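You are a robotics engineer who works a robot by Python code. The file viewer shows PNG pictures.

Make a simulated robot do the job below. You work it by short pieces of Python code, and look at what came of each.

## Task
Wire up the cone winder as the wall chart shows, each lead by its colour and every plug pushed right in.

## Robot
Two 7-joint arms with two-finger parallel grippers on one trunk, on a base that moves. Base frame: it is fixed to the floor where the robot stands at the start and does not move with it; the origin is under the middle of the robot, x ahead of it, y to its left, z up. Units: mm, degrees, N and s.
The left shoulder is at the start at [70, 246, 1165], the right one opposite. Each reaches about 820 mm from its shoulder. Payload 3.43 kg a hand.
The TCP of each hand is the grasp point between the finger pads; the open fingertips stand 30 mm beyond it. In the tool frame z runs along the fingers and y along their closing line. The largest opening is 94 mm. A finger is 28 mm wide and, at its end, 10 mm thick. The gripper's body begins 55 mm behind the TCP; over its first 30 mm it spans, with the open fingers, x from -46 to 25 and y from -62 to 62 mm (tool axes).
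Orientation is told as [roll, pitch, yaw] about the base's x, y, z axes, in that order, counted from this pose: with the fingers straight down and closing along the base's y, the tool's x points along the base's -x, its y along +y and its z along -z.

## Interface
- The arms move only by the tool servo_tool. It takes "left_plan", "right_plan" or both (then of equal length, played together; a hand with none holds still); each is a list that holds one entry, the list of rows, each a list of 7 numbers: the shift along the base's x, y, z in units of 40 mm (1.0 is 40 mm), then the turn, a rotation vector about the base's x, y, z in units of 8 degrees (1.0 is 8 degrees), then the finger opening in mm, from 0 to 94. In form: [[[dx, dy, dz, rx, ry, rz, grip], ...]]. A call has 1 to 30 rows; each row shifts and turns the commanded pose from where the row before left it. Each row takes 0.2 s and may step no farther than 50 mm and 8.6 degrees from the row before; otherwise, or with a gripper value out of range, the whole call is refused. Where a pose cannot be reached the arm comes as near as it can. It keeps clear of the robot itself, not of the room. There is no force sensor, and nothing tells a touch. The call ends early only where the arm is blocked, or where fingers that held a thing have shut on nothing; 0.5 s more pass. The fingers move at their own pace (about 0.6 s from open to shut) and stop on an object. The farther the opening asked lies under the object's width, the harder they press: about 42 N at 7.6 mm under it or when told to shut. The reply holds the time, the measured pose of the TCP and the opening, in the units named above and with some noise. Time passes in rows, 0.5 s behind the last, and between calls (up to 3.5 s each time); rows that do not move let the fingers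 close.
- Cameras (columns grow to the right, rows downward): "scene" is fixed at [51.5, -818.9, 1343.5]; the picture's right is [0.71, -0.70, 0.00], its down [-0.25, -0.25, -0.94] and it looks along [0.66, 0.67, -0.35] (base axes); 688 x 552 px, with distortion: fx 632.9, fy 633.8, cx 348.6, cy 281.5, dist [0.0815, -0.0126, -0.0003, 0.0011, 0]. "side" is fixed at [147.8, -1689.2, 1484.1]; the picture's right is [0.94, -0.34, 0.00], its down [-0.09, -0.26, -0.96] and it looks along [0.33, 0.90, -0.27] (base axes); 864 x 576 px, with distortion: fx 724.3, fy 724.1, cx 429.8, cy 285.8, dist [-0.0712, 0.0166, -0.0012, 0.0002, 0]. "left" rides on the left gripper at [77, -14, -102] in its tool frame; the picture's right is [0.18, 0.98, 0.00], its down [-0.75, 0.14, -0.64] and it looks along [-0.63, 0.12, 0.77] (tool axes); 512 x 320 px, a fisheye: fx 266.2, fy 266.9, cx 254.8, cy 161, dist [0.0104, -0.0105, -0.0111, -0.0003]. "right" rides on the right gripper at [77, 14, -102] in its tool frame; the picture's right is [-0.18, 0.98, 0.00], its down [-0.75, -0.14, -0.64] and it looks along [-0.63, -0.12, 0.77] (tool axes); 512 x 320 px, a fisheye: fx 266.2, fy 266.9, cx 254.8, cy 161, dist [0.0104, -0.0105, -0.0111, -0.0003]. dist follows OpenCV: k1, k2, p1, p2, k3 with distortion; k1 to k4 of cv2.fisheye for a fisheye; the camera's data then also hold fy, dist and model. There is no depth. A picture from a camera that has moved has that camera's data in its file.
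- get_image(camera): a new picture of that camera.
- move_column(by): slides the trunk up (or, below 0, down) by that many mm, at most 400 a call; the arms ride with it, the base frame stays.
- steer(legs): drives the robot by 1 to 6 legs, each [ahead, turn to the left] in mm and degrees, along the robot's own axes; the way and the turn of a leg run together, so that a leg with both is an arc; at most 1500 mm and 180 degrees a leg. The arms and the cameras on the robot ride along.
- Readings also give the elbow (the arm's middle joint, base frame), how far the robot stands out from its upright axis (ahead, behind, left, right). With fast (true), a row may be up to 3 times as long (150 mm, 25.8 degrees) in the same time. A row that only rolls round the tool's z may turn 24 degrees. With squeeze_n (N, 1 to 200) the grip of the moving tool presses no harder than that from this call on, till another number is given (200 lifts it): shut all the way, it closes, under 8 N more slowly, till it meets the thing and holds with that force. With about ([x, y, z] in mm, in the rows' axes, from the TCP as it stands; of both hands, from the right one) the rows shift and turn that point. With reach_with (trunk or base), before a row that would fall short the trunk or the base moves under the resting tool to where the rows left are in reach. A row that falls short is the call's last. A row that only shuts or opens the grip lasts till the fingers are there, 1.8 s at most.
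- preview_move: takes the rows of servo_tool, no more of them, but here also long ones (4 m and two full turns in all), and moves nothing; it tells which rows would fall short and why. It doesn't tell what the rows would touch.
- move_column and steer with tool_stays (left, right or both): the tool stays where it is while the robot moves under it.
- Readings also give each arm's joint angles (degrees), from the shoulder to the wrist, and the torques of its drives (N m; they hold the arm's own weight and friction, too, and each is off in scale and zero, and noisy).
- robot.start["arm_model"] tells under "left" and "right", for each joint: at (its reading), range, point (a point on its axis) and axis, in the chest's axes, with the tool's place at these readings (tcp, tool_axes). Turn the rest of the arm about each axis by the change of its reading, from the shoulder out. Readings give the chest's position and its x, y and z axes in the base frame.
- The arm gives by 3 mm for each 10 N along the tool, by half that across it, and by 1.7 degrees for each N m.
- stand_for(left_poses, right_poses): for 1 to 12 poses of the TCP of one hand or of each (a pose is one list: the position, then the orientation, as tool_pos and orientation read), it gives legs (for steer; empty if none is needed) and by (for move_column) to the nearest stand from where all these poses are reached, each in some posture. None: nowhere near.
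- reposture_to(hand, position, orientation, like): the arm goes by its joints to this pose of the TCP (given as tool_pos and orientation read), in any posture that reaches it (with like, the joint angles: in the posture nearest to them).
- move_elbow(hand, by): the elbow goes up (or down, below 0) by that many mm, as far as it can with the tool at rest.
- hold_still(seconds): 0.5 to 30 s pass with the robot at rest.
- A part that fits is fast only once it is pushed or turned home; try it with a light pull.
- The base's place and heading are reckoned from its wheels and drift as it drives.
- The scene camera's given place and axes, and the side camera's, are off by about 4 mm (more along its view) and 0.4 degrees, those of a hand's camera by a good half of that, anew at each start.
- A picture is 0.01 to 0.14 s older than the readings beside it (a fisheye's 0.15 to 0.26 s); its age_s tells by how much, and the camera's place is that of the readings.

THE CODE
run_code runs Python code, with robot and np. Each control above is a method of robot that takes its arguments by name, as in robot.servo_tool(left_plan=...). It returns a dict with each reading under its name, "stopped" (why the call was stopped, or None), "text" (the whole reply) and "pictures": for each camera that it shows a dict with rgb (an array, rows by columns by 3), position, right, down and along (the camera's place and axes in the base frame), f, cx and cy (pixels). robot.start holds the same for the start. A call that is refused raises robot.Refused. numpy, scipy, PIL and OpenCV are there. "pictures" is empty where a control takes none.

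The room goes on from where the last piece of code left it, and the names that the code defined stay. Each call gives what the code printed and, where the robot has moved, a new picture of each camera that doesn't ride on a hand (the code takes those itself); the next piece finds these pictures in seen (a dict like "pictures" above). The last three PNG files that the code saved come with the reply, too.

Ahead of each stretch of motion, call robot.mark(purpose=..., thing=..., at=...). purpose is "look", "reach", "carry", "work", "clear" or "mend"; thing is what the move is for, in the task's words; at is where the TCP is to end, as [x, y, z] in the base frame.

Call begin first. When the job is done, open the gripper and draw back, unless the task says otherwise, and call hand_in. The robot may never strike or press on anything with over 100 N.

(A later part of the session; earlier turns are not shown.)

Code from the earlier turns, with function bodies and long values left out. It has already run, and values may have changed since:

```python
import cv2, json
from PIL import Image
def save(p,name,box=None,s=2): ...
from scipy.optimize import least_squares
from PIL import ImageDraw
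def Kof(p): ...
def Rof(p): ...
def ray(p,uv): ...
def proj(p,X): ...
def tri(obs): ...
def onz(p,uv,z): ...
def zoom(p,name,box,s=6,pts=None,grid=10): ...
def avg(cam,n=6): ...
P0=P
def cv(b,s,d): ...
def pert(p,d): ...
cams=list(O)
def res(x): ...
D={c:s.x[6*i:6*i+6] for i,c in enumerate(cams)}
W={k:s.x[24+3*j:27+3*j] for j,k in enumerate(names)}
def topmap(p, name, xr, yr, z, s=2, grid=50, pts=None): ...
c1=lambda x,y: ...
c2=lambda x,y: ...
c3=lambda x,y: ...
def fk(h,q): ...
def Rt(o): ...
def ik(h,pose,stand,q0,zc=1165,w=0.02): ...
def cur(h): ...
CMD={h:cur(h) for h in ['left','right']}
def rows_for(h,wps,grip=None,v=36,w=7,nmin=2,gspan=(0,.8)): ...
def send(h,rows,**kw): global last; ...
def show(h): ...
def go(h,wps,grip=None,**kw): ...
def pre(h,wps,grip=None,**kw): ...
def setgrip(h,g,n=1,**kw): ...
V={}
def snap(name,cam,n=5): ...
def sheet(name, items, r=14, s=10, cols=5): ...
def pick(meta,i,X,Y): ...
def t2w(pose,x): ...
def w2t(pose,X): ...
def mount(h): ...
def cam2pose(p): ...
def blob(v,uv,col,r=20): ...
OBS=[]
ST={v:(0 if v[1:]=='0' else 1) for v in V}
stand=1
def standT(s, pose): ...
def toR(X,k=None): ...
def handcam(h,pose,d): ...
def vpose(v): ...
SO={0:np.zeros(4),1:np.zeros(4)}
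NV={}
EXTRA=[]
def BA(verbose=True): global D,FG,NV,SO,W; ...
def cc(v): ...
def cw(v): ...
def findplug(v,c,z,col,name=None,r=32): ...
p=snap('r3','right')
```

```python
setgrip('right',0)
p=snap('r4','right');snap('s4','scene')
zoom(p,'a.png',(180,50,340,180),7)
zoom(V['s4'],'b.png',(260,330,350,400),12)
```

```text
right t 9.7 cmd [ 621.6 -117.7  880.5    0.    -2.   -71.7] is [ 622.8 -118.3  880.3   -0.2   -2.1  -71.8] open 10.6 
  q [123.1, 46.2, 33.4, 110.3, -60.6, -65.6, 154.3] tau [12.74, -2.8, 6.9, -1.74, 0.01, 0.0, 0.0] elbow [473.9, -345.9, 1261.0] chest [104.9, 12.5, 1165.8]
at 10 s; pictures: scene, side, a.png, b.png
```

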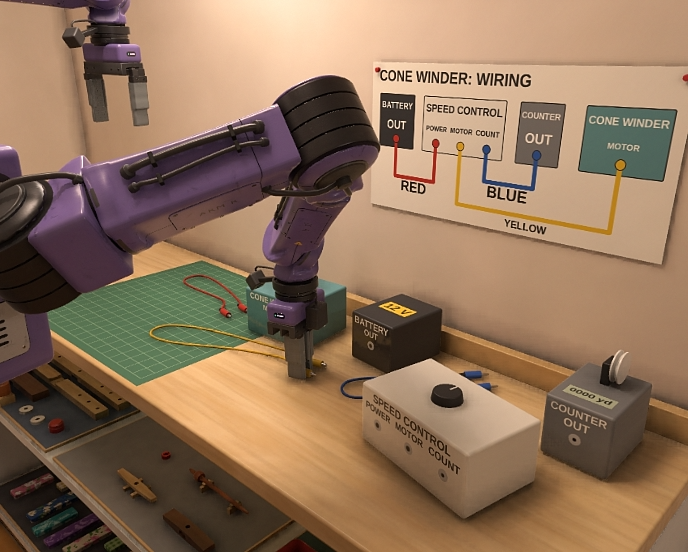

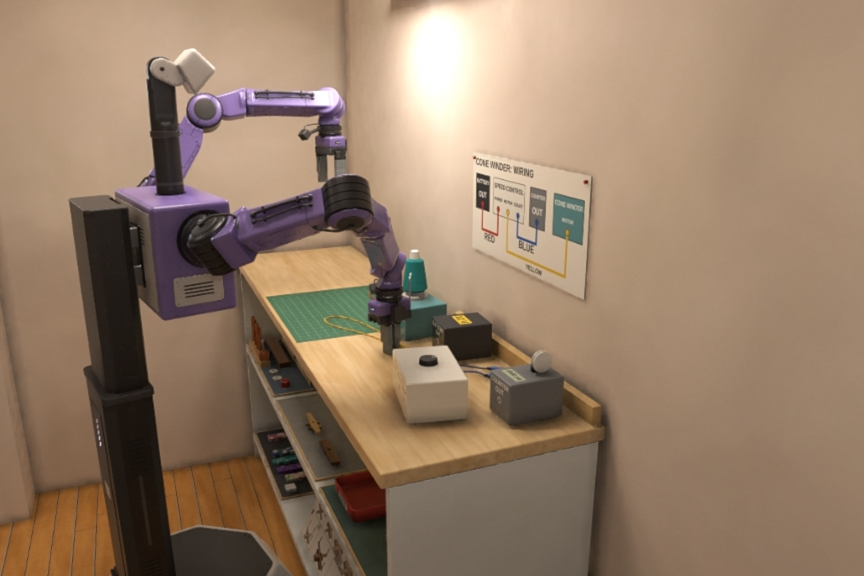

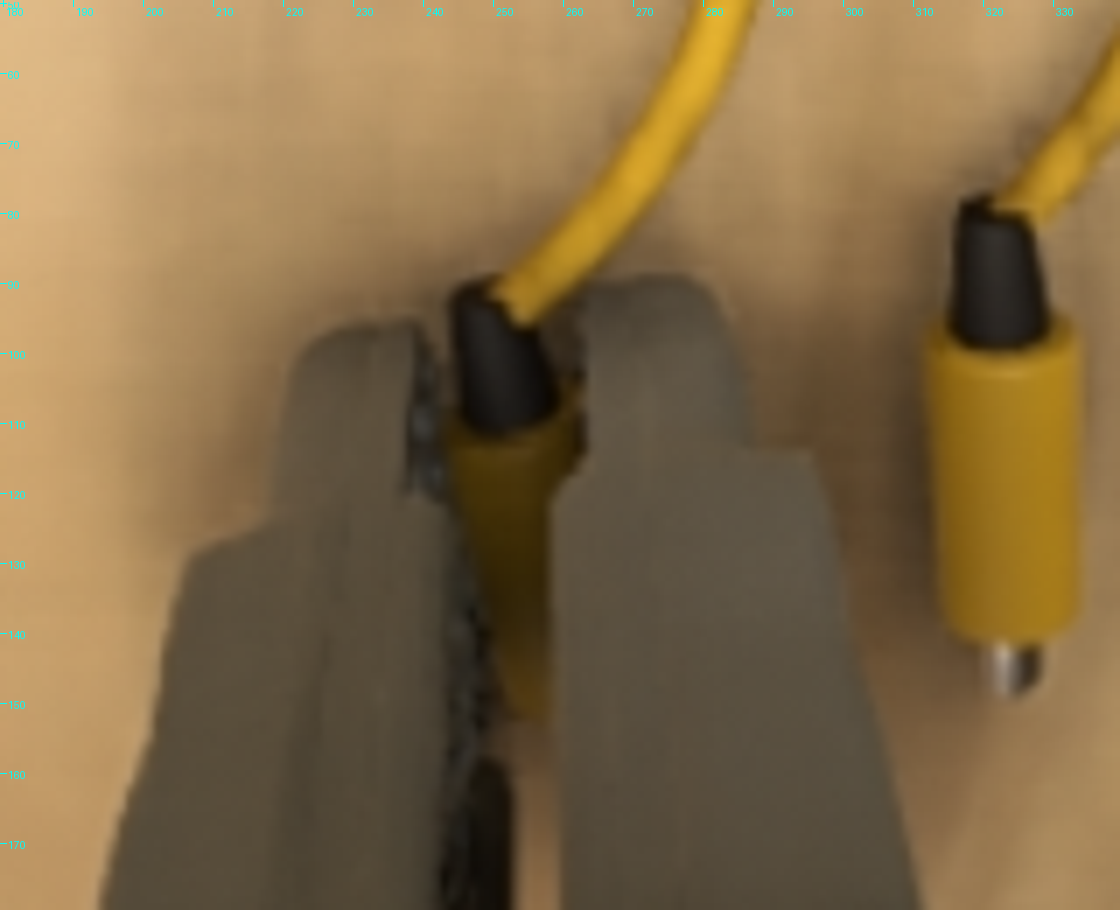

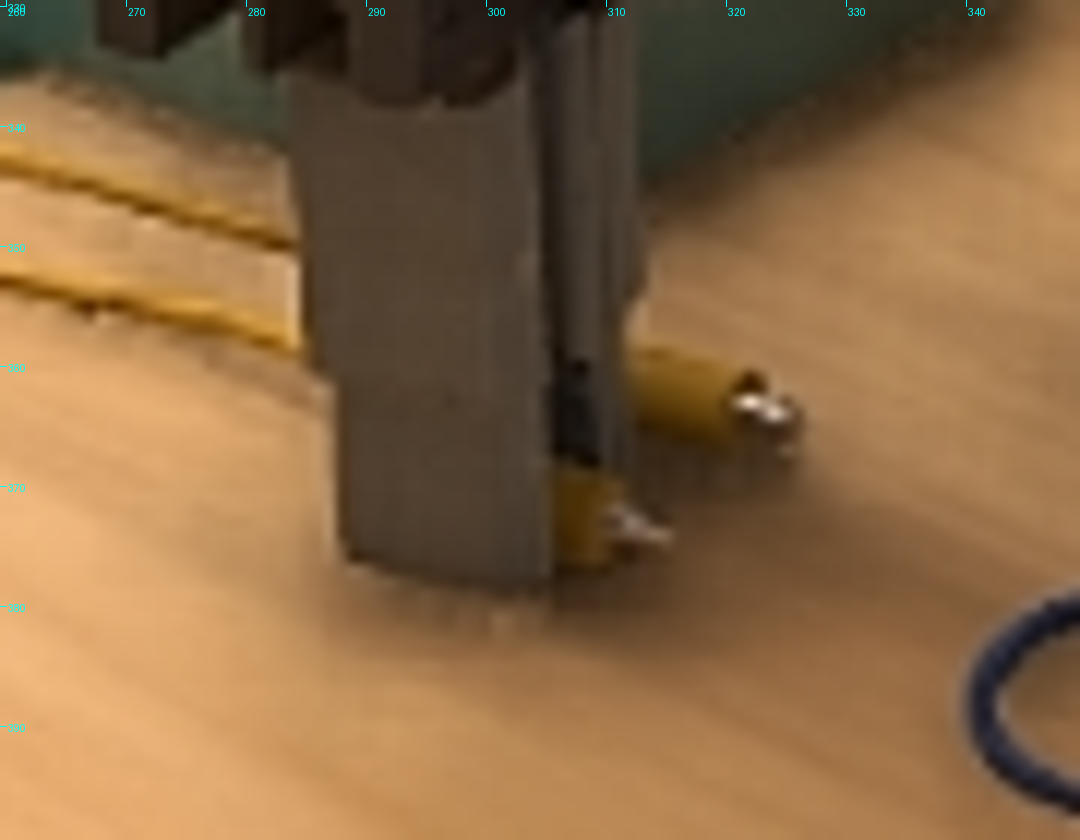

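```python
robot.mark(purpose='carry',thing='yellow plug to the speed control MOTOR socket',at=[515,-398,913])
go('right',[[608,-130,915,0,-2,-70],[520,-260,935,0,-2,-50],[500,-380,920,0,-2,-28]],v=30)
p=snap('r5','right');snap('s5','scene',8);snap('d5','side',8)
zoom(p,'a.png',(100,0,460,220),4,grid=20)
zoom(V['s5'],'b.png',(330,410,430,490),12)
zoom(V['d5'],'c.png',(350,365,420,415),16)
```

```text
right t 12.8 cmd [ 500. -380.  920.    0.   -2.  -28.] is [ 504.1 -380.2  918.5    0.1   -1.9  -28.1] open 10.6 
  q [134.0, 133.8, 52.9, 130.8, -65.9, -133.4, 95.5] tau [1.33, -6.61, 6.18, 3.25, -0.03, 0.11, -0.06] elbow [179.5, -454.9, 1023.7] chest [103.8, 13.9, 1165.0]
at 13 s; pictures: scene, side, a.png, b.png, c.png
```

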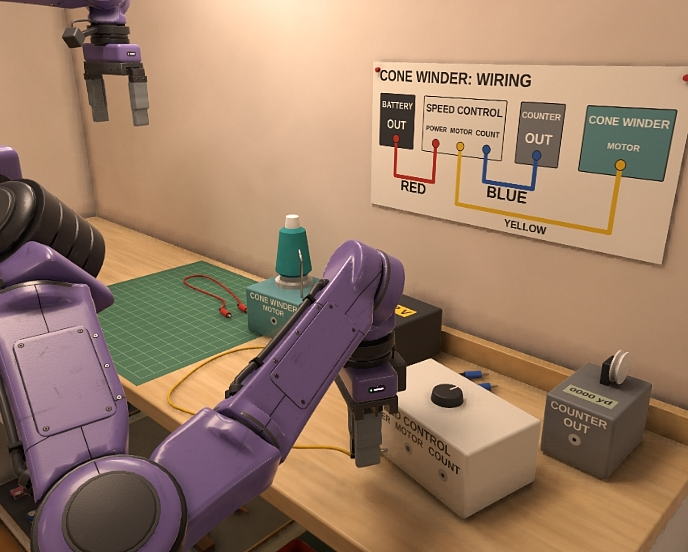

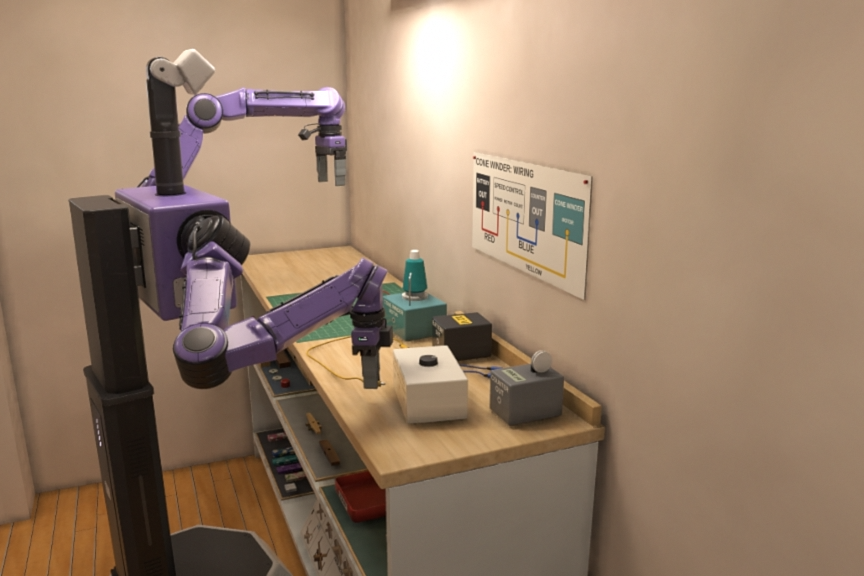

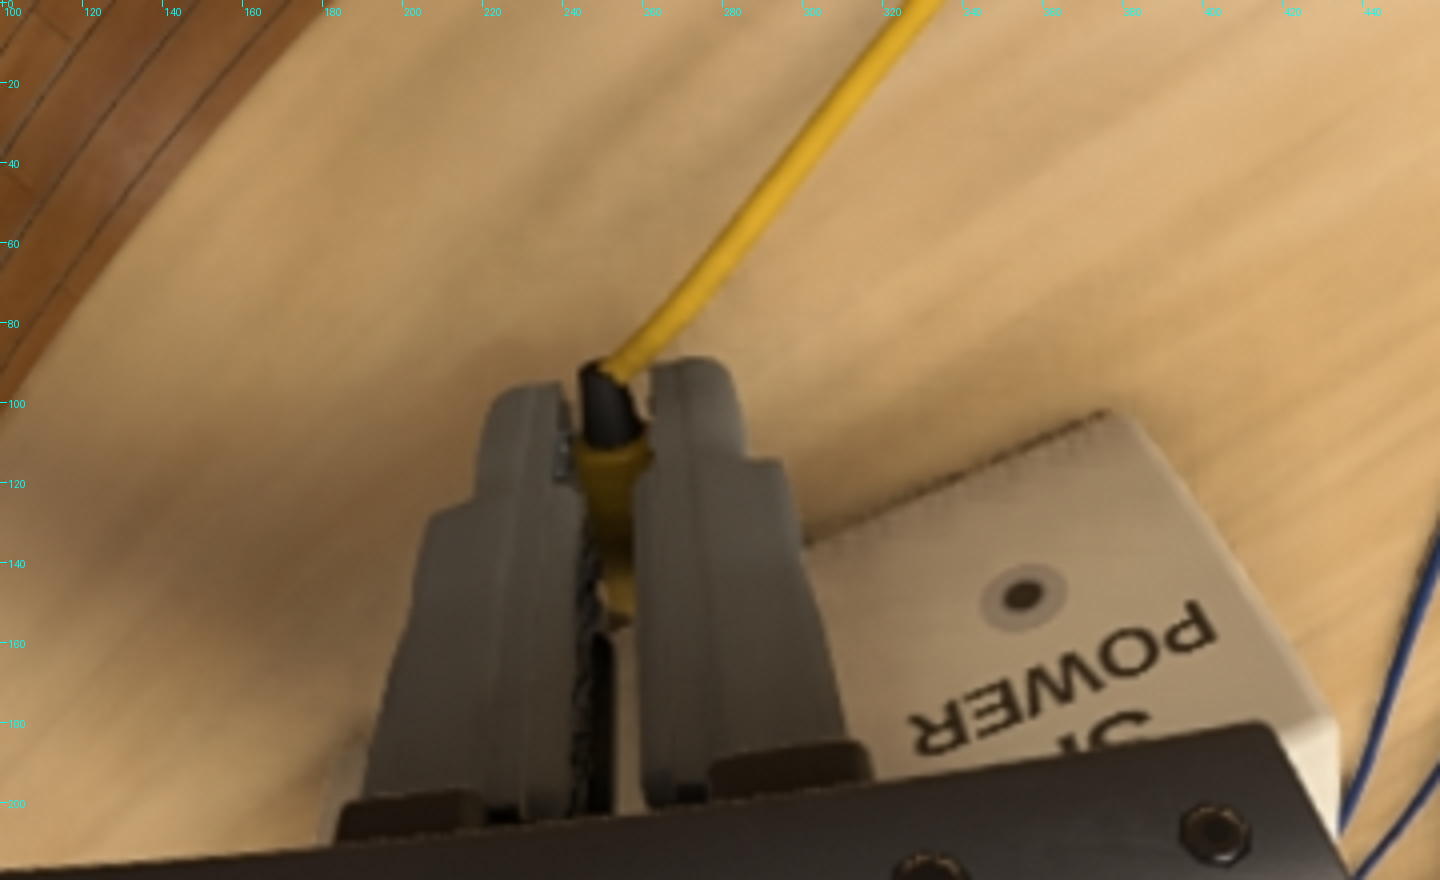

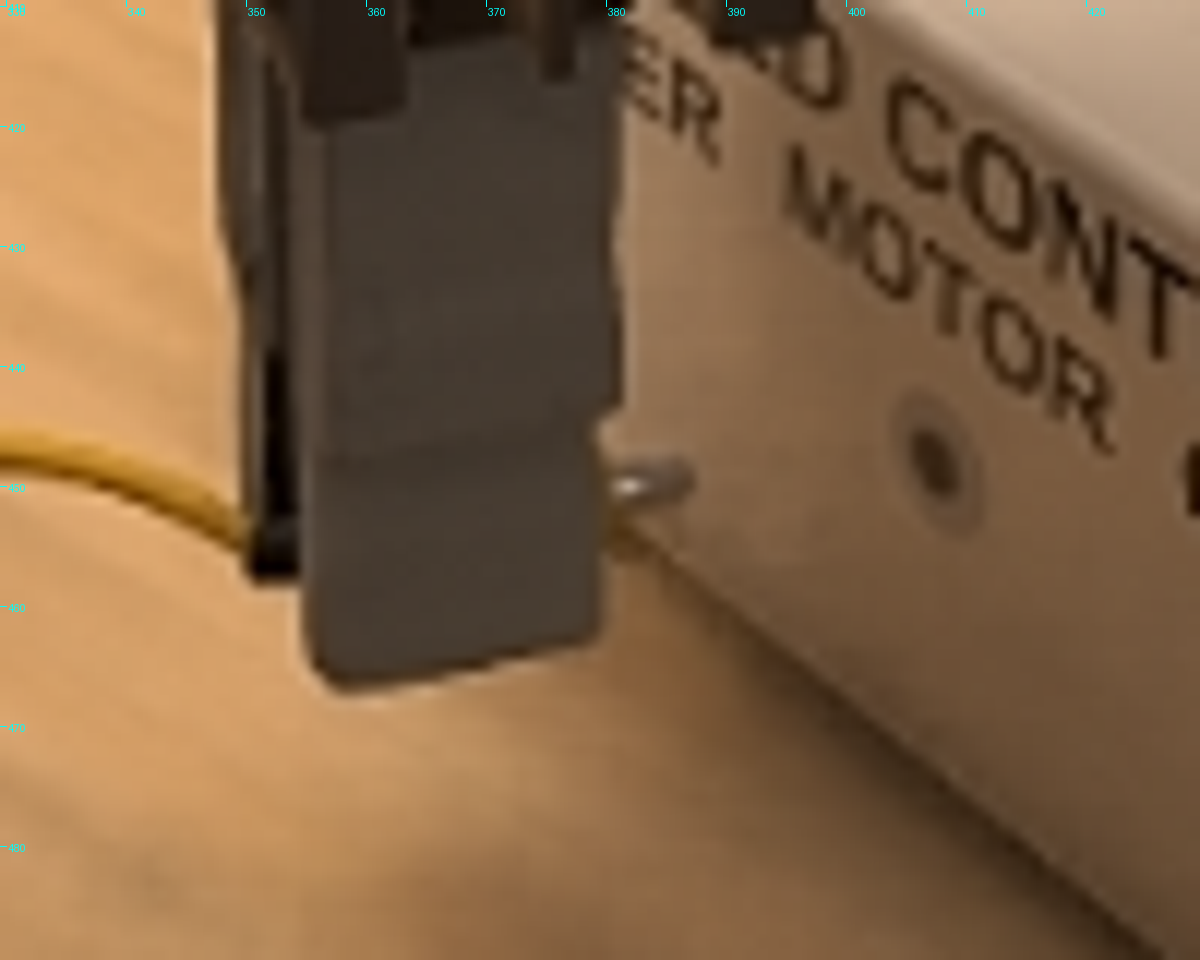

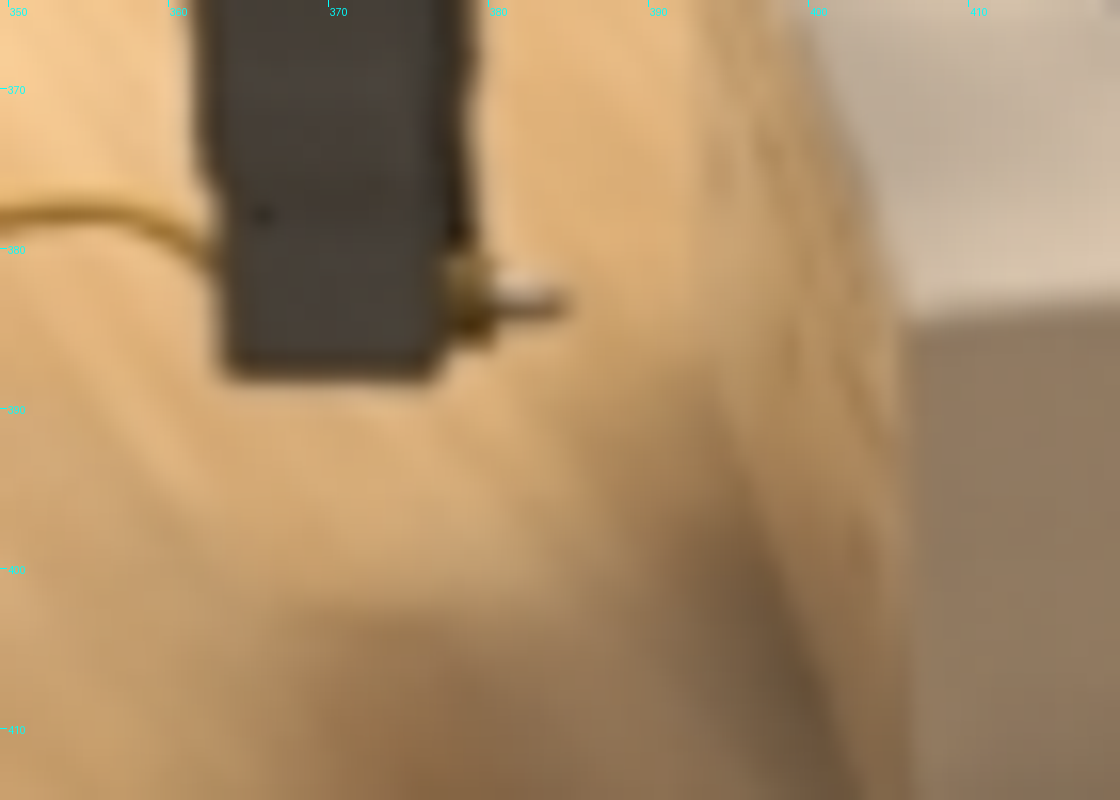

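```python
TP={}
def BA(verbose=True,nf=12):
    global D,W,SO,NV,FG,TP
    cnt={}
    for v,k,uv,s in OBS: cnt[k]=cnt.get(k,0)+1
    pn=[k for k in cnt if isinstance(k,str) and cnt[k]>1];tn=[k for k in cnt if k[0]=='T' and not isinstance(k,str)]
    views=sorted({o[0] for o in OBS});sk=[k for k in SO if k]
    hv=[v for v in V if V[v]['cam'] in CMD and any(u[1:]==v[1:] for u in views)]
    vp={v:vpose(v) for v in hv}
    for k in pn:
        if k not in W: W[k]=tri([(cw(v),uv) for v,kk,uv,s in OBS if kk==k])[0]
    x0=np.concatenate([D[c] for c in cams]+[SO[k] for k in sk]+[NV.get(v,np.zeros(6)) for v in hv]+[np.zeros(3)]+[W[k] for k in pn]+[TP.get(k,np.array([0,0,24.])) for k in tn])
    ob={v:[o for o in OBS if o[0]==v and (o[1] in pn or not isinstance(o[1],str))] for v in views}
    def un(x):
        d={c:x[6*i:6*i+6] for i,c in enumerate(cams)};i=24;so={0:np.zeros(4)}
        for k in sk: so[k]=x[i:i+4];i+=4
        nv={}
        for v in hv: nv[v]=x[i:i+6];i+=6
        return d,so,nv,x[i:i+3],dict(zip(pn+tn,x[i+3:].reshape(-1,3)))
    def f(x,rep=False):
        d,so,nv,fg,w=un(x);r=[fg/[.5,.5,.3]]
        for c in cams: r.append(d[c]/([2,2,2,.25,.25,.25] if c in CMD else [3,3,5,.35,.35,.35]))
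        for k in sk: r.append(so[k]/[8,8,.5,.7])
        for v in hv: r.append(nv[v]/[.9,.9,.9,.13,.13,.13])
        for k in tn: r.append((w[k]-[0,0,24])/[100,.3,10])
        fc={c:pert(P0[c],d[c]) for c in ['scene','side']}
        for v in views:
            if not ob[v]: continue
            p=V[v];c=p['cam'];s=so[ST.get(v,stand)]
            ps={h:standT(s,vp[h[0]+v[1:]]+nv[h[0]+v[1:]] if h[0]+v[1:] in vp else p['pose'][h]) for h in CMD if h==c or any(o[1][1]==h for o in ob[v])}
            q=handcam(c,ps[c],d[c]) if c in CMD else fc[c]
            X=[w[k] if isinstance(k,str) else t2w(ps[k[1]],w[k]) if k[0]=='T' else t2w(ps[k[1]],[(14+fg[0])*k[2],k[3]*(p['open'][k[1]]/2+fg[1]),30+fg[2]]) for _,k,_,_ in ob[v]]
            e=(proj(q,X).reshape(-1,2)-np.array([o[2] for o in ob[v]]))/np.array([o[3] for o in ob[v]])[:,None];r.append(e.ravel())
            if rep:
                for o,ee in zip(ob[v],e):
                    if abs(ee).max()>2.2: print('  big',o[:2],ee*o[3])
        zs=np.array([w[k][2] for k in ['pow','mot','cnt','ctr','bat','win']]);r.append((zs-zs.mean())/.3)
        r.append((w['pow']+w['cnt']-2*w['mot'])/.1)
        return np.concatenate(r)
    s=least_squares(f,x0,loss='soft_l1',f_scale=2,max_nfev=nf,x_scale='jac');f(s.x,True)
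    D,SO,NV,FG,w=un(s.x);W={k:w[k] for k in pn};TP={k:w[k] for k in tn}
    print('cost',s.cost,len(s.fun)-len(s.x))
    if verbose:
        print(D,SO,FG,TP)
        for k in W:
            if k[1] not in 'FB':print(k,W[k],toR(W[k]))
def px(b,s,X,Y): return (b[0]+X/s-.5,b[1]+Y/s-.5)
def wpose(v): return standT(SO[ST.get(v,stand)],vpose(v)+NV.get(v,0))
OBS+=[('r5','pow',px((100,0),4,1022.7,596.7),.3),('r5','sFL',px((100,0),4,1339,718),1.5),
('r5',('T','right','Y1tail'),(249,92.5),1),('s5',('T','right','Y1tail'),(350.5,455.7),.6),('s5',('T','right','Y1tip'),(386.8,449.3),.3),('d5',('T','right','Y1tip'),(385.1,383.1),.3),
('s5',('F','right',1,-1,0),(354.9,464.9),.7),('d5',('F','right',-1,-1,0),(377.4,387.1),.7),
('s4',('T','right','Y1tip'),px((260,330),12,657,533),.6),('r4','Y2',blob('r4',(323,118),'Y',30),.8),('r3','Y1',blob('r3',(254,126),'Y',30),.8),
('r5',('F','right',1,1,0),px((100,0),4,649,363),.7),('r5',('F','right',1,-1,0),px((100,0),4,561,382),.7)]
BA()
for v in NV: print(v,NV[v],'true-read',vpose(v)+NV[v]-V[v]['pose'][V[v]['cam']])
def planemap(q,o,eu,ev,ur,vr,s=14,lines=None,grid=5,gain=1):
    us=np.arange(ur[0],ur[1],1/s);vs=np.arange(vr[0],vr[1],1/s);UU,VV=np.meshgrid(us,vs)
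    uv=proj(q,o+UU.reshape(-1,1)*eu+VV.reshape(-1,1)*ev).astype(np.float32)
    a=cv2.remap(q['rgb'],uv[:,0].reshape(UU.shape),uv[:,1].reshape(UU.shape),cv2.INTER_CUBIC)
    im=Image.fromarray((255*(a/255.)**(1/gain)).astype(np.uint8));dr=ImageDraw.Draw(im,'RGBA')
    for u in np.arange(np.ceil(ur[0]/grid)*grid,ur[1],grid): X=(u-ur[0])*s;dr.line([X,0,X,im.height],fill=(0,255,255,50));dr.text((X+2,2),'%d'%u,fill=(0,255,255))
    for v in np.arange(np.ceil(vr[0]/grid)*grid,vr[1],grid): Y=(v-vr[0])*s;dr.line([0,Y,im.width,Y],fill=(0,255,255,50));dr.text((2,Y+2),'%d'%v,fill=(0,255,255))
    return im
def stack(ims,name,cols=1):
    w=max(i.width for i in ims);h=max(i.height for i in ims);o=Image.new('RGB',(w*cols,h*-(-len(ims)//cols)))
    for i,m in enumerate(ims):o.paste(m,(w*(i%cols),h*(i//cols)))
    o.save(name)
def sideview(hv,vs,name,y=0,ur=(-30,45)):
    ps=wpose(hv);R=Rt(ps[3:])
    stack([planemap(cw(v),ps[:3]+y*R[:,1],-R[:,0],R[:,2],ur,(10,38),gain=1.4) for v in vs],name)
sideview('r5',['s5','d5'],'a.png')
```

```text
big ('s0', 'Y1') [ 1.31 -0.05]
cost 46.45165208929848 204
{'scene': array([-1.86,  1.32, -0.78, -0.02,  0.2 ,  0.3 ]), 'side': array([ 0.92,  2.11, -1.81,  0.04, -0.09, -0.15]), 'left': array([ 1.48,  1.11, -2.92,  0.06, -0.17,  0.12]), 'right': array([-0.62,  1.23,  2.4 ,  0.23, -0.14,  0.17])} {0: array([0., 0., 0., 0.]), 1: array([-2.48, -3.4 ,  0.15, -0.21])} [-0.32  1.08 -0.  ] {('T', 'right', 'Y1tail'): array([17.16, -0.06, 23.  ]), ('T', 'right', 'Y1tip'): array([-27.65,  -0.07,  23.77])}
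bat [ 719.13 -183.76  889.58] [ 721.35 -180.1   889.43]
pow [ 561.03 -347.54  889.58] [ 563.85 -344.45  889.42]
mot [ 551.64 -406.67  889.62] [ 554.68 -403.62  889.47]
cnt [ 542.25 -465.8   889.66] [ 545.51 -462.78  889.51]
ctr [ 713.78 -533.36  889.58] [ 717.28 -529.72  889.43]
B1 [ 812.01 -319.22  856.45] [ 814.73 -315.22  856.29]
win [667.45   2.52 889.48] [668.99   5.99 889.32]
Y1 [ 621.87 -128.85  855.53] [ 623.89 -125.54  855.38]
Y2 [ 658.41 -116.51  856.37] [ 660.39 -113.07  856.21]
R1 [668.29 157.81 857.56] [669.26 161.28 857.41]
R2 [706.5  152.54 857.8 ] [707.49 156.16 857.64]
cone [ 734.93   26.03 1062.06] [ 736.38   29.75 1061.9 ]
wire [698.19 -39.05 936.81] [699.89 -35.47 936.66]
r1 [ 0.6  -0.03 -0.13  0.02 -0.01  0.09] true-read [ 1.8  -1.08  0.12 -0.04 -0.07  0.05]
l1 [ 0.24  0.57  0.29  0.05 -0.04  0.05] true-read [ 0.15 -0.59 -0.04 -0.01 -0.09  0.03]
r2 [ 0.01 -0.26  1.84  0.06 -0.08  0.03] true-read [ 0.12 -1.15  2.25 -0.02 -0.17 -0.01]
l0 [-0.35  0.25  0.22  0.    0.02 -0.05] true-read [ 0.03 -0.57  0.12  0.03  0.03 -0.03]
r0 [ 0.15 -0.58 -0.37 -0.11  0.03 -0.07] true-read [ 0.6  -1.44 -0.06 -0.16 -0.05 -0.08]
r3 [-0.81 -0.77  0.42 -0.01 -0.01 -0.  ] true-read [ 0.03 -1.18  0.23  0.04  0.02 -0.07]
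r4 [-0.57 -0.01  0.21 -0.   -0.   -0.01] true-read [ 0.26 -0.4   0.06  0.05 -0.06 -0.02]
r5 [-0.15  0.87 -1.41  0.01  0.02  0.04] true-read [-0.11  0.18 -0.37  0.03 -0.02  0.05]
at 13 s; pictures: a.png
```

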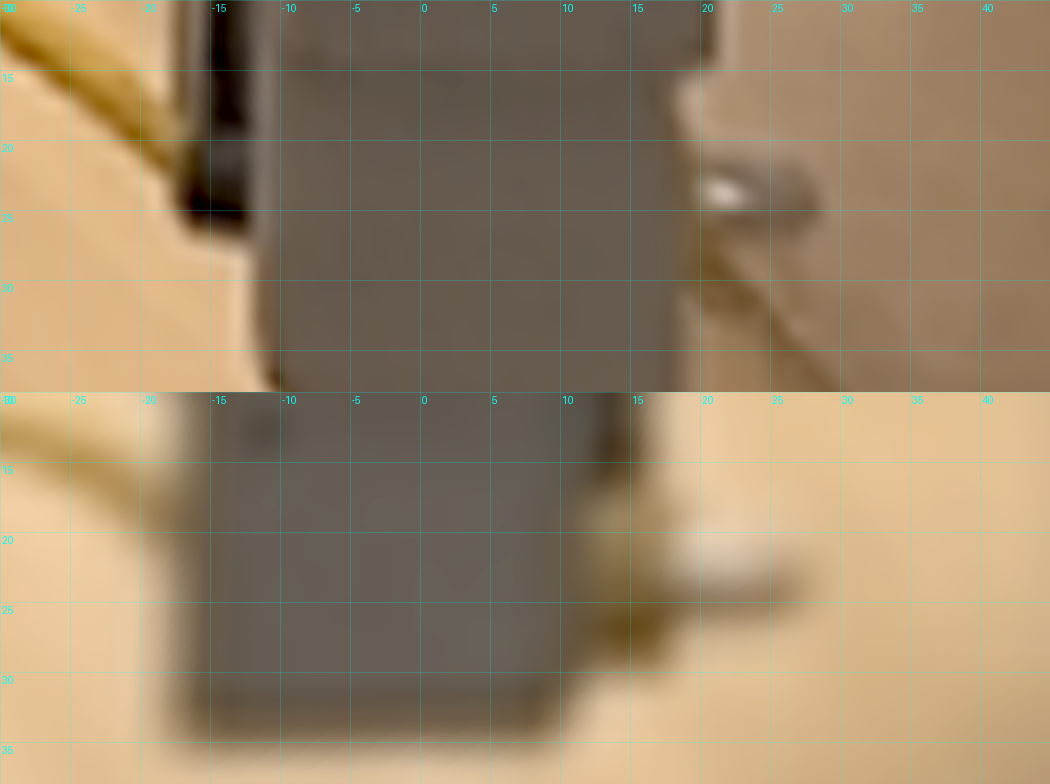

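```python
def hd(a,b): d=W[a]-W[b];return np.degrees(np.arctan2(d[1],d[0]))
print('speed',hd('pow','cnt')-90,hd('sFL','sFR')-90,hd('sBL','sBR')-90,hd('sBL','sFL'),hd('sBR','sFR'))
print('bat',hd('bFL','bFR')-90,hd('bBL','bBR')-90,hd('bBL','bFL'),hd('bBR','bFR'))
print('win',hd('wFL','wFR')-90,hd('wBR','wFR'),'ctr',hd('cFL','cFR')-90,hd('cBR','cFR'))
HD=dict(pow=-9.1,mot=-9.1,cnt=-9.1,bat=-3,win=7.5,ctr=3)
def ax(k): a=np.radians(HD[k]);return np.array([np.cos(a),np.sin(a),0]),np.array([-np.sin(a),np.cos(a),0])
def target(hv,tip,k,gap,pitch):
    h=V[hv]['cam'];ps=wpose(hv);o=np.array([0,pitch,HD[k]])
    t=np.r_[W[k]-gap*ax(k)[0]-Rt(o)@tip,o]
    return V[hv]['cmd'][h]+t-ps
def err(hv,tip,k):
    d=t2w(wpose(hv),tip)-W[k];e=np.array([d@ax(k)[0],d@ax(k)[1],d[2]]);print('tip - socket (along, left, up)',e,'ori',wpose(hv)[3:]);return e
def snaps(n,h):
    snap(h[0]+str(n),h,6);snap('s%d'%n,'scene',8);snap('d%d'%n,'side',8)
def views(n,h,k):
    q=cw(h[0]+str(n));zoom(q,'a.png',(110,40,410,220),5,grid=20,pts=proj(q,[W[j] for j in HD if np.linalg.norm(W[j]-W[k])<130]))
    ims=[]
    for c,r,s in [('s',40,10),('d',25,16)]:
        q=cw(c+str(n));u,v=proj(q,W[k]);zoom(q,'/tmp/t.png',(int(u-1.4*r),int(v-.8*r),int(u-1.4*r)+2*r,int(v+.8*r)),s,pts=[(u,v)]);ims.append(Image.open('/tmp/t.png').copy())
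    stack(ims,'b.png',2)
tip=TP[('T','right','Y1tip')]
t=target('r5',tip,'mot',5,-1.5);print(t)
go('right',[t],v=14,w=5)
snaps(6,'right');views(6,'right','mot')
```

```text
speed -9.021970784714526 -9.182637886078695 -9.682662604354263 -9.075283911749809 -9.650723781643899
bat -2.391696797985219 -2.819166749033627 -2.621854670403016 -3.0063418166912617
win 7.423799902404625 6.983319566771148 ctr 3.6163842848862373 2.0138629174775176
[ 517.77 -398.45  914.37   -0.13   -1.58   -8.83]
right t 14.4 cmd [ 517.77 -398.45  914.37   -0.13   -1.58   -8.83] is [ 519.  -399.7  914.9   -0.3   -1.8   -8.8] open 10.6 
  q [135.8, 132.0, 52.1, 125.4, -67.4, -131.4, 71.8] tau [2.37, -7.62, 6.66, 3.6, -0.02, 0.09, -0.04] elbow [189.8, -457.7, 1024.5] chest [103.8, 13.9, 1164.6]
at 14 s; pictures: scene, side, a.png, t.png, b.png
```

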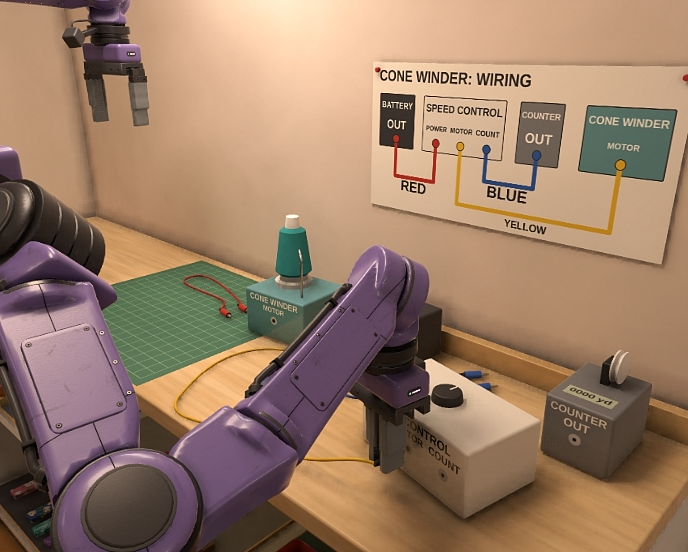

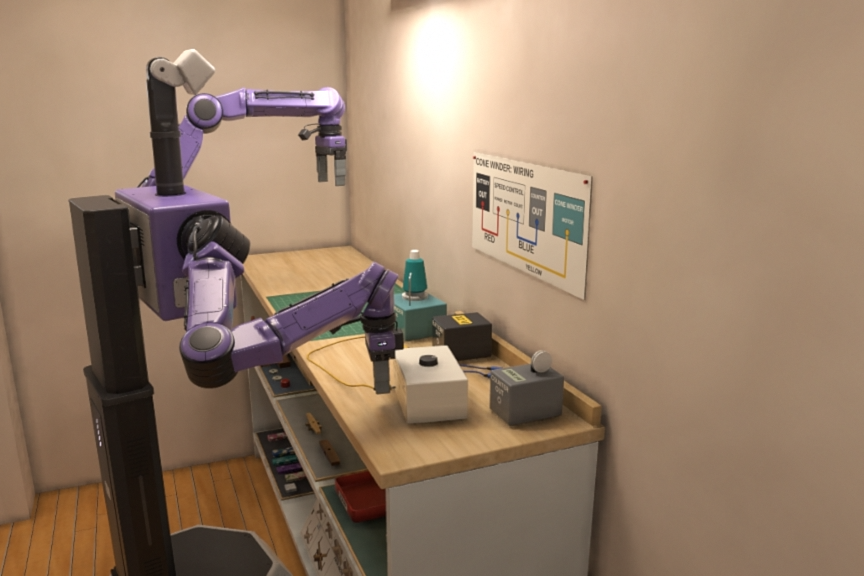

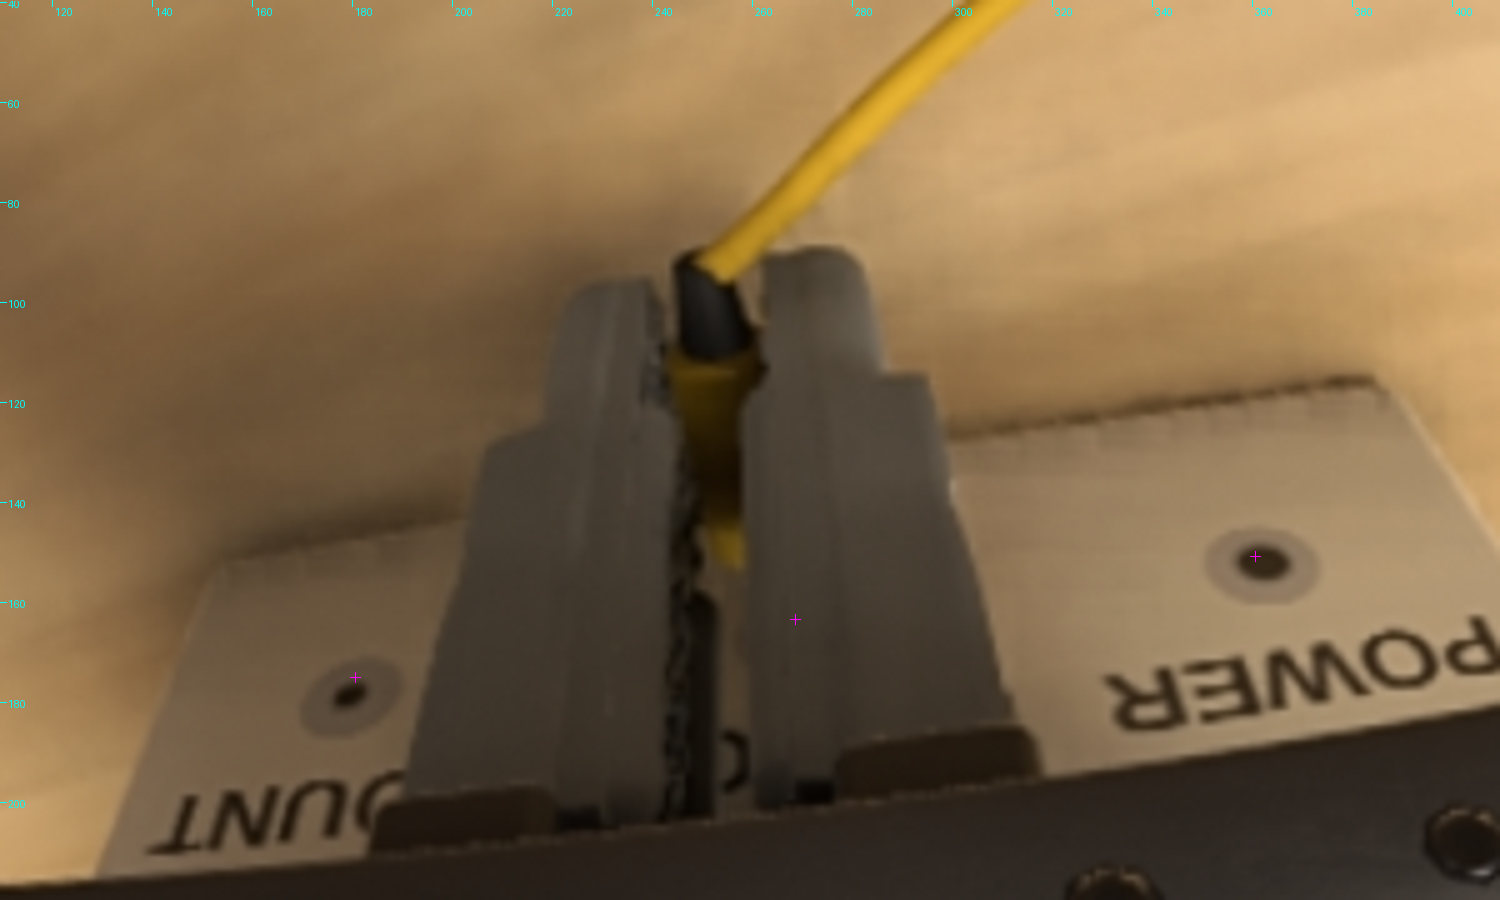

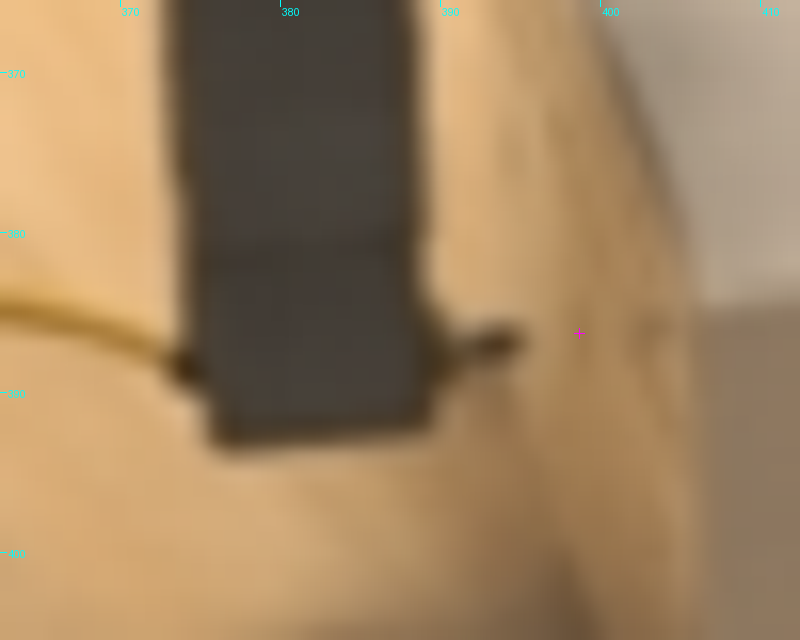

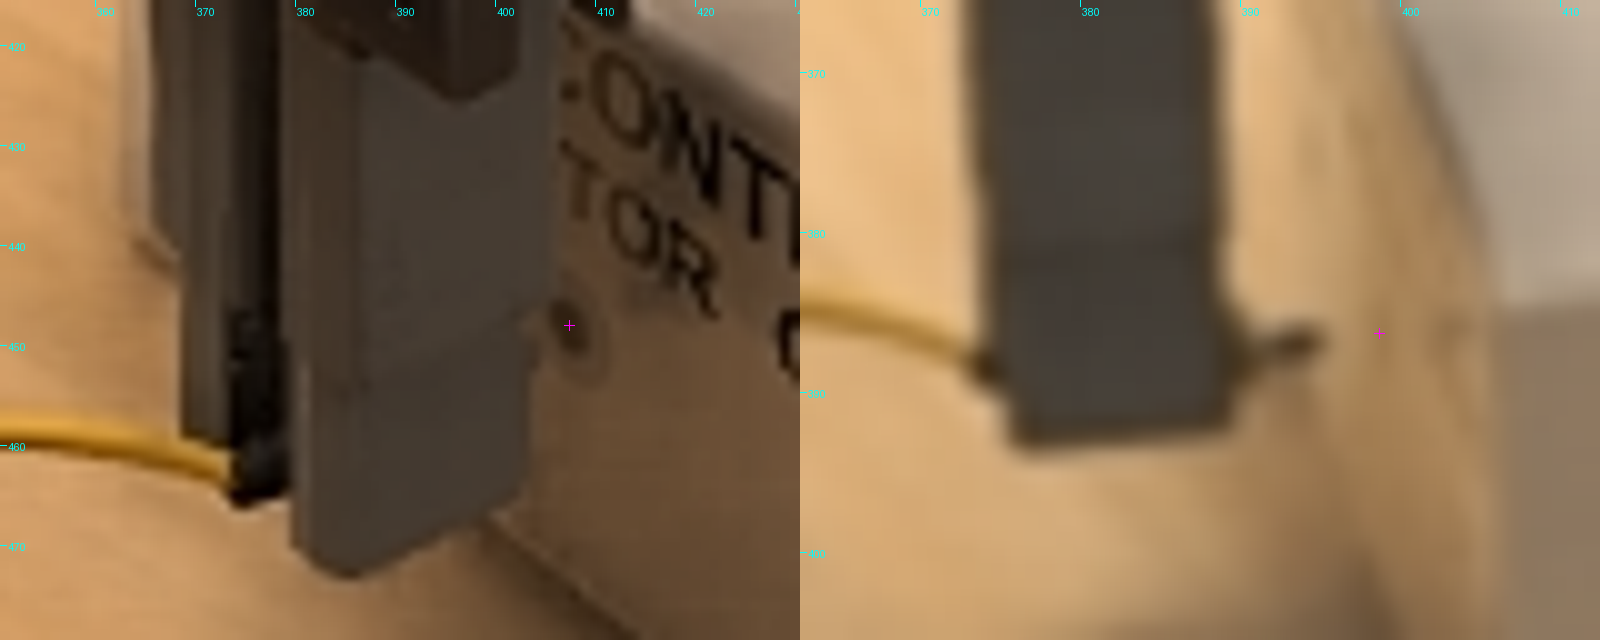

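```python
def views(n,h,k):
    q=cw(h[0]+str(n));zoom(q,'a.png',(110,40,410,220),5,grid=20,pts=proj(q,[W[j] for j in HD if np.linalg.norm(W[j]-W[k])<130]))
    ims=[]
    for c,r,s in [('s',40,10),('d',25,16)]:
        q=cw(c+str(n));u,v=proj(q,W[k]);b=(int(u-1.4*r),int(v-.8*r),int(u-1.4*r)+2*r,int(v+.8*r));print(c,b,s);zoom(q,'/tmp/t.bmp',b,s,pts=[(u,v)]);ims.append(Image.open('/tmp/t.bmp').copy())
    stack(ims,'b.png',2)
OBS+=[('r6','pow',px((110,40),5,1263,564.5),.3),('r6','cnt',px((110,40),5,350.5,696),.3),
('s6',('T','right','Y1tail'),px((351,416),10,240,485),.6),('d6',('T','right','Y1tip'),px((363,366),16,521,336),.4),('s6',('F','right',1,-1,0),px((351,416),10,291,545),.6),
('s6',('F','right',1,1,0),px((351,416),10,228,480),3)]
BA(False);print(TP,D['right'],SO)
for v in ['r5','r6']: print(v,NV[v],'true-read',vpose(v)+NV[v]-V[v]['pose']['right'],'cam-read',cam2pose(V[v])-V[v]['pose']['right'])
tip=TP[('T','right','Y1tip')];err('r6',tip,'mot');print(np.linalg.norm(W['pow']-W['cnt']),hd('pow','cnt')-90)
def faceview(v,k,ur=(-95,95),vr=(-48,40),s=8):
    return planemap(cw(v),W[k],-ax(k)[1],np.array([0,0,-1.]),ur,vr,s=s,grid=10,gain=1.3)
stack([faceview('r6','mot'),faceview('s0','mot')],'a.png')
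```

```text
big ('s0', 'Y1') [ 1.39 -0.02]
  big ('s5', ('F', 'right', 1, -1, 0)) [-0.15 -1.56]
cost 53.074879386702975 216
{('T', 'right', 'Y1tail'): array([16.85, -0.09, 23.21]), ('T', 'right', 'Y1tip'): array([-27.68,  -0.1 ,  23.9 ])} [-0.7   1.12  3.24  0.2  -0.17  0.13] {0: array([0., 0., 0., 0.]), 1: array([-2.15, -2.74,  0.05, -0.25])}
r5 [ 0.23  1.14 -1.4   0.03  0.01  0.05] true-read [ 0.27  0.45 -0.36  0.05 -0.03  0.05] cam-read [ 0.08 -1.39  2.08  0.04 -0.07  0.01]
r6 [-0.17  0.08 -1.51  0.09  0.04 -0.1 ] true-read [ 0.25 -0.36 -1.29  0.06 -0.02 -0.11] cam-read [ 0.84 -0.89  0.44 -0.05 -0.13 -0.03]
tip - socket (along, left, up) [-7.35 -2.12  0.96] ori [-0.24 -1.82 -9.16]
120.09320893385733 -8.880490583790845
at 14 s; pictures: a.png
```

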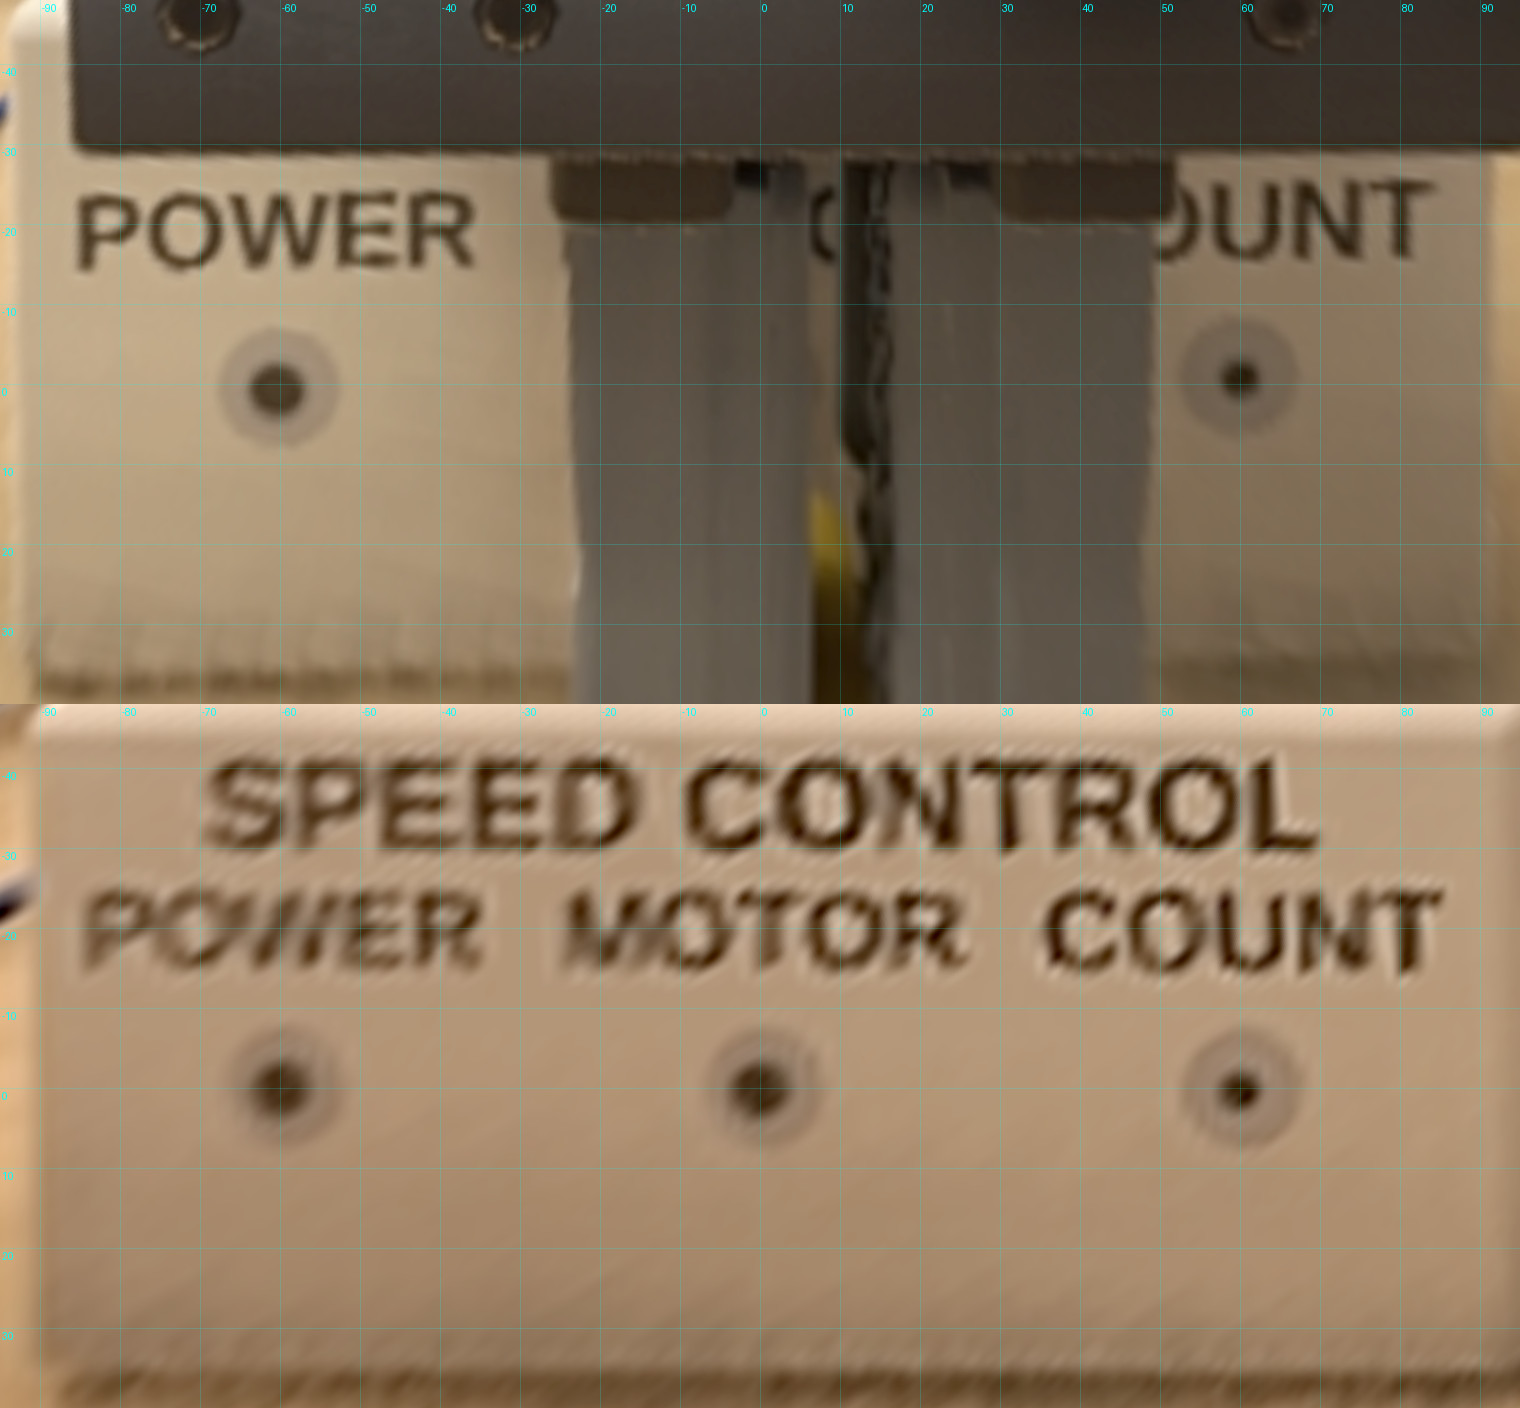

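```python
def BA(verbose=False,nf=10):
    global D,W,SO,NV,FG,TP
    cnt={}
    for v,k,uv,s in OBS: cnt[k]=cnt.get(k,0)+1
    pn=[k for k in cnt if isinstance(k,str) and cnt[k]>1];tn=[k for k in cnt if k[0]=='T' and not isinstance(k,str)]
    views=sorted({o[0] for o in OBS});sk=[k for k in SO if k]
    hv=[v for v in V if V[v]['cam'] in CMD and any(u[1:]==v[1:] for u in views)]
    vp={v:vpose(v) for v in hv}
    for k in pn:
        if k not in W: W[k]=tri([(cw(v),uv) for v,kk,uv,s in OBS if kk==k])[0]
    x0=np.concatenate([D[c] for c in cams]+[SO[k] for k in sk]+[NV.get(v,np.zeros(6)) for v in hv]+[FG]+[W[k] for k in pn]+[TP.get(k,np.array([0,0,24.])) for k in tn])
    ob={v:[o for o in OBS if o[0]==v and (o[1] in pn or not isinstance(o[1],str))] for v in views}
    def un(x):
        d={c:x[6*i:6*i+6] for i,c in enumerate(cams)};i=24;so={0:np.zeros(4)}
        for k in sk: so[k]=x[i:i+4];i+=4
        nv={}
        for v in hv: nv[v]=x[i:i+6];i+=6
        return d,so,nv,x[i:i+3],dict(zip(pn+tn,x[i+3:].reshape(-1,3)))
    cache={}
    def f(x,rep=False):
        d,so,nv,fg,w=un(x);r=[fg/[.5,.5,.3]]
        for c in cams: r.append(d[c]/([2,2,2,.25,.25,.25] if c in CMD else [3,3,5,.35,.35,.35]))
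        for k in sk: r.append(so[k]/[8,8,.5,.7])
        for v in hv: r.append(nv[v]/[.9,.9,.9,.18,.18,.18])
        for k in tn: r.append((w[k]-[0,0,24])/[100,.3,10])
        for v in views:
            if not ob[v]: continue
            p=V[v];c=p['cam'];s=so[ST.get(v,stand)]
            key=(v,np.concatenate([d[c],s,fg]+[nv[u+v[1:]] for u in 'lr' if u+v[1:] in nv]+[w[o[1]] for o in ob[v] if o[1] in w]).tobytes())
            if key not in cache:
                ps={h:standT(s,vp[h[0]+v[1:]]+nv[h[0]+v[1:]] if h[0]+v[1:] in vp else p['pose'][h]) for h in CMD if h==c or any(o[1][1]==h for o in ob[v])}
                q=handcam(c,ps[c],d[c]) if c in CMD else pert(P0[c],d[c])
                X=[w[k] if isinstance(k,str) else t2w(ps[k[1]],w[k]) if k[0]=='T' else t2w(ps[k[1]],[(14+fg[0])*k[2],k[3]*(p['open'][k[1]]/2+fg[1]),30+fg[2]]) for _,k,_,_ in ob[v]]
                cache[key]=(proj(q,X).reshape(-1,2)-np.array([o[2] for o in ob[v]]))/np.array([o[3] for o in ob[v]])[:,None]
            e=cache[key];r.append(e.ravel())
            if rep:
                for o,ee in zip(ob[v],e):
                    if abs(ee).max()>2.2: print('  big',o[:2],ee*o[3])
        zs=np.array([w[k][2] for k in ['pow','mot','cnt','ctr','bat','win']]);r.append((zs-zs[1])/[.04,1,.04,.15,.15,.6])
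        r.append((w['pow']+w['cnt']-2*w['mot'])/.1)
        for g in EXTRA: r.append(np.atleast_1d(g(w)))
        return np.concatenate(r)
    s=least_squares(f,x0,loss='soft_l1',f_scale=2,max_nfev=nf,x_scale='jac');f(s.x,True)
    D,SO,NV,FG,w=un(s.x);W={k:w[k] for k in pn};TP={k:w[k] for k in tn}
    print('cost',s.cost,len(s.fun)-len(s.x))
    if verbose:
        print(D,SO,FG,TP)
        for k in W:
            if k[1] not in 'FB':print(k,W[k],toR(W[k]))
BA();tip=TP[('T','right','Y1tip')];print(tip,NV['r6']);e=err('r6',tip,'mot')
def nudge(h,k,along,left=0,up=0,**kw):
    a,l=ax(k);t=CMD[h].copy();t[:3]+=a*along+l*left+[0,0,up];return go(h,[t],**kw)
nudge('right','mot',-e[0]-2,-e[1],-e[2],v=6)
snaps(7,'right');views(7,'right','mot')
```

```text
big ('s0', 'Y1') [ 1.39 -0.02]
  big ('s5', ('F', 'right', 1, -1, 0)) [-0.11 -1.58]
cost 51.88179457022649 216
[-27.67  -0.1   23.91] [-0.04  0.13 -1.54  0.14  0.08 -0.15]
tip - socket (along, left, up) [-7.31 -2.06  0.86] ori [-0.19 -1.78 -9.23]
right t 15.6 cmd [ 523.34 -397.26  913.51   -0.13   -1.58   -8.83] is [ 522.8 -398.4  912.9   -0.3   -1.9   -8.8] open 10.6 
  q [137.3, 131.5, 50.7, 124.5, -67.9, -131.4, 72.0] tau [1.74, -8.23, 7.07, 3.45, 0.07, -0.02, -0.03] elbow [198.2, -459.7, 1024.2] chest [103.6, 13.9, 1165.2]
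s (351, 416, 431, 480) 10
d (363, 366, 413, 406) 16
at 16 s; pictures: scene, side, a.png, b.png
```

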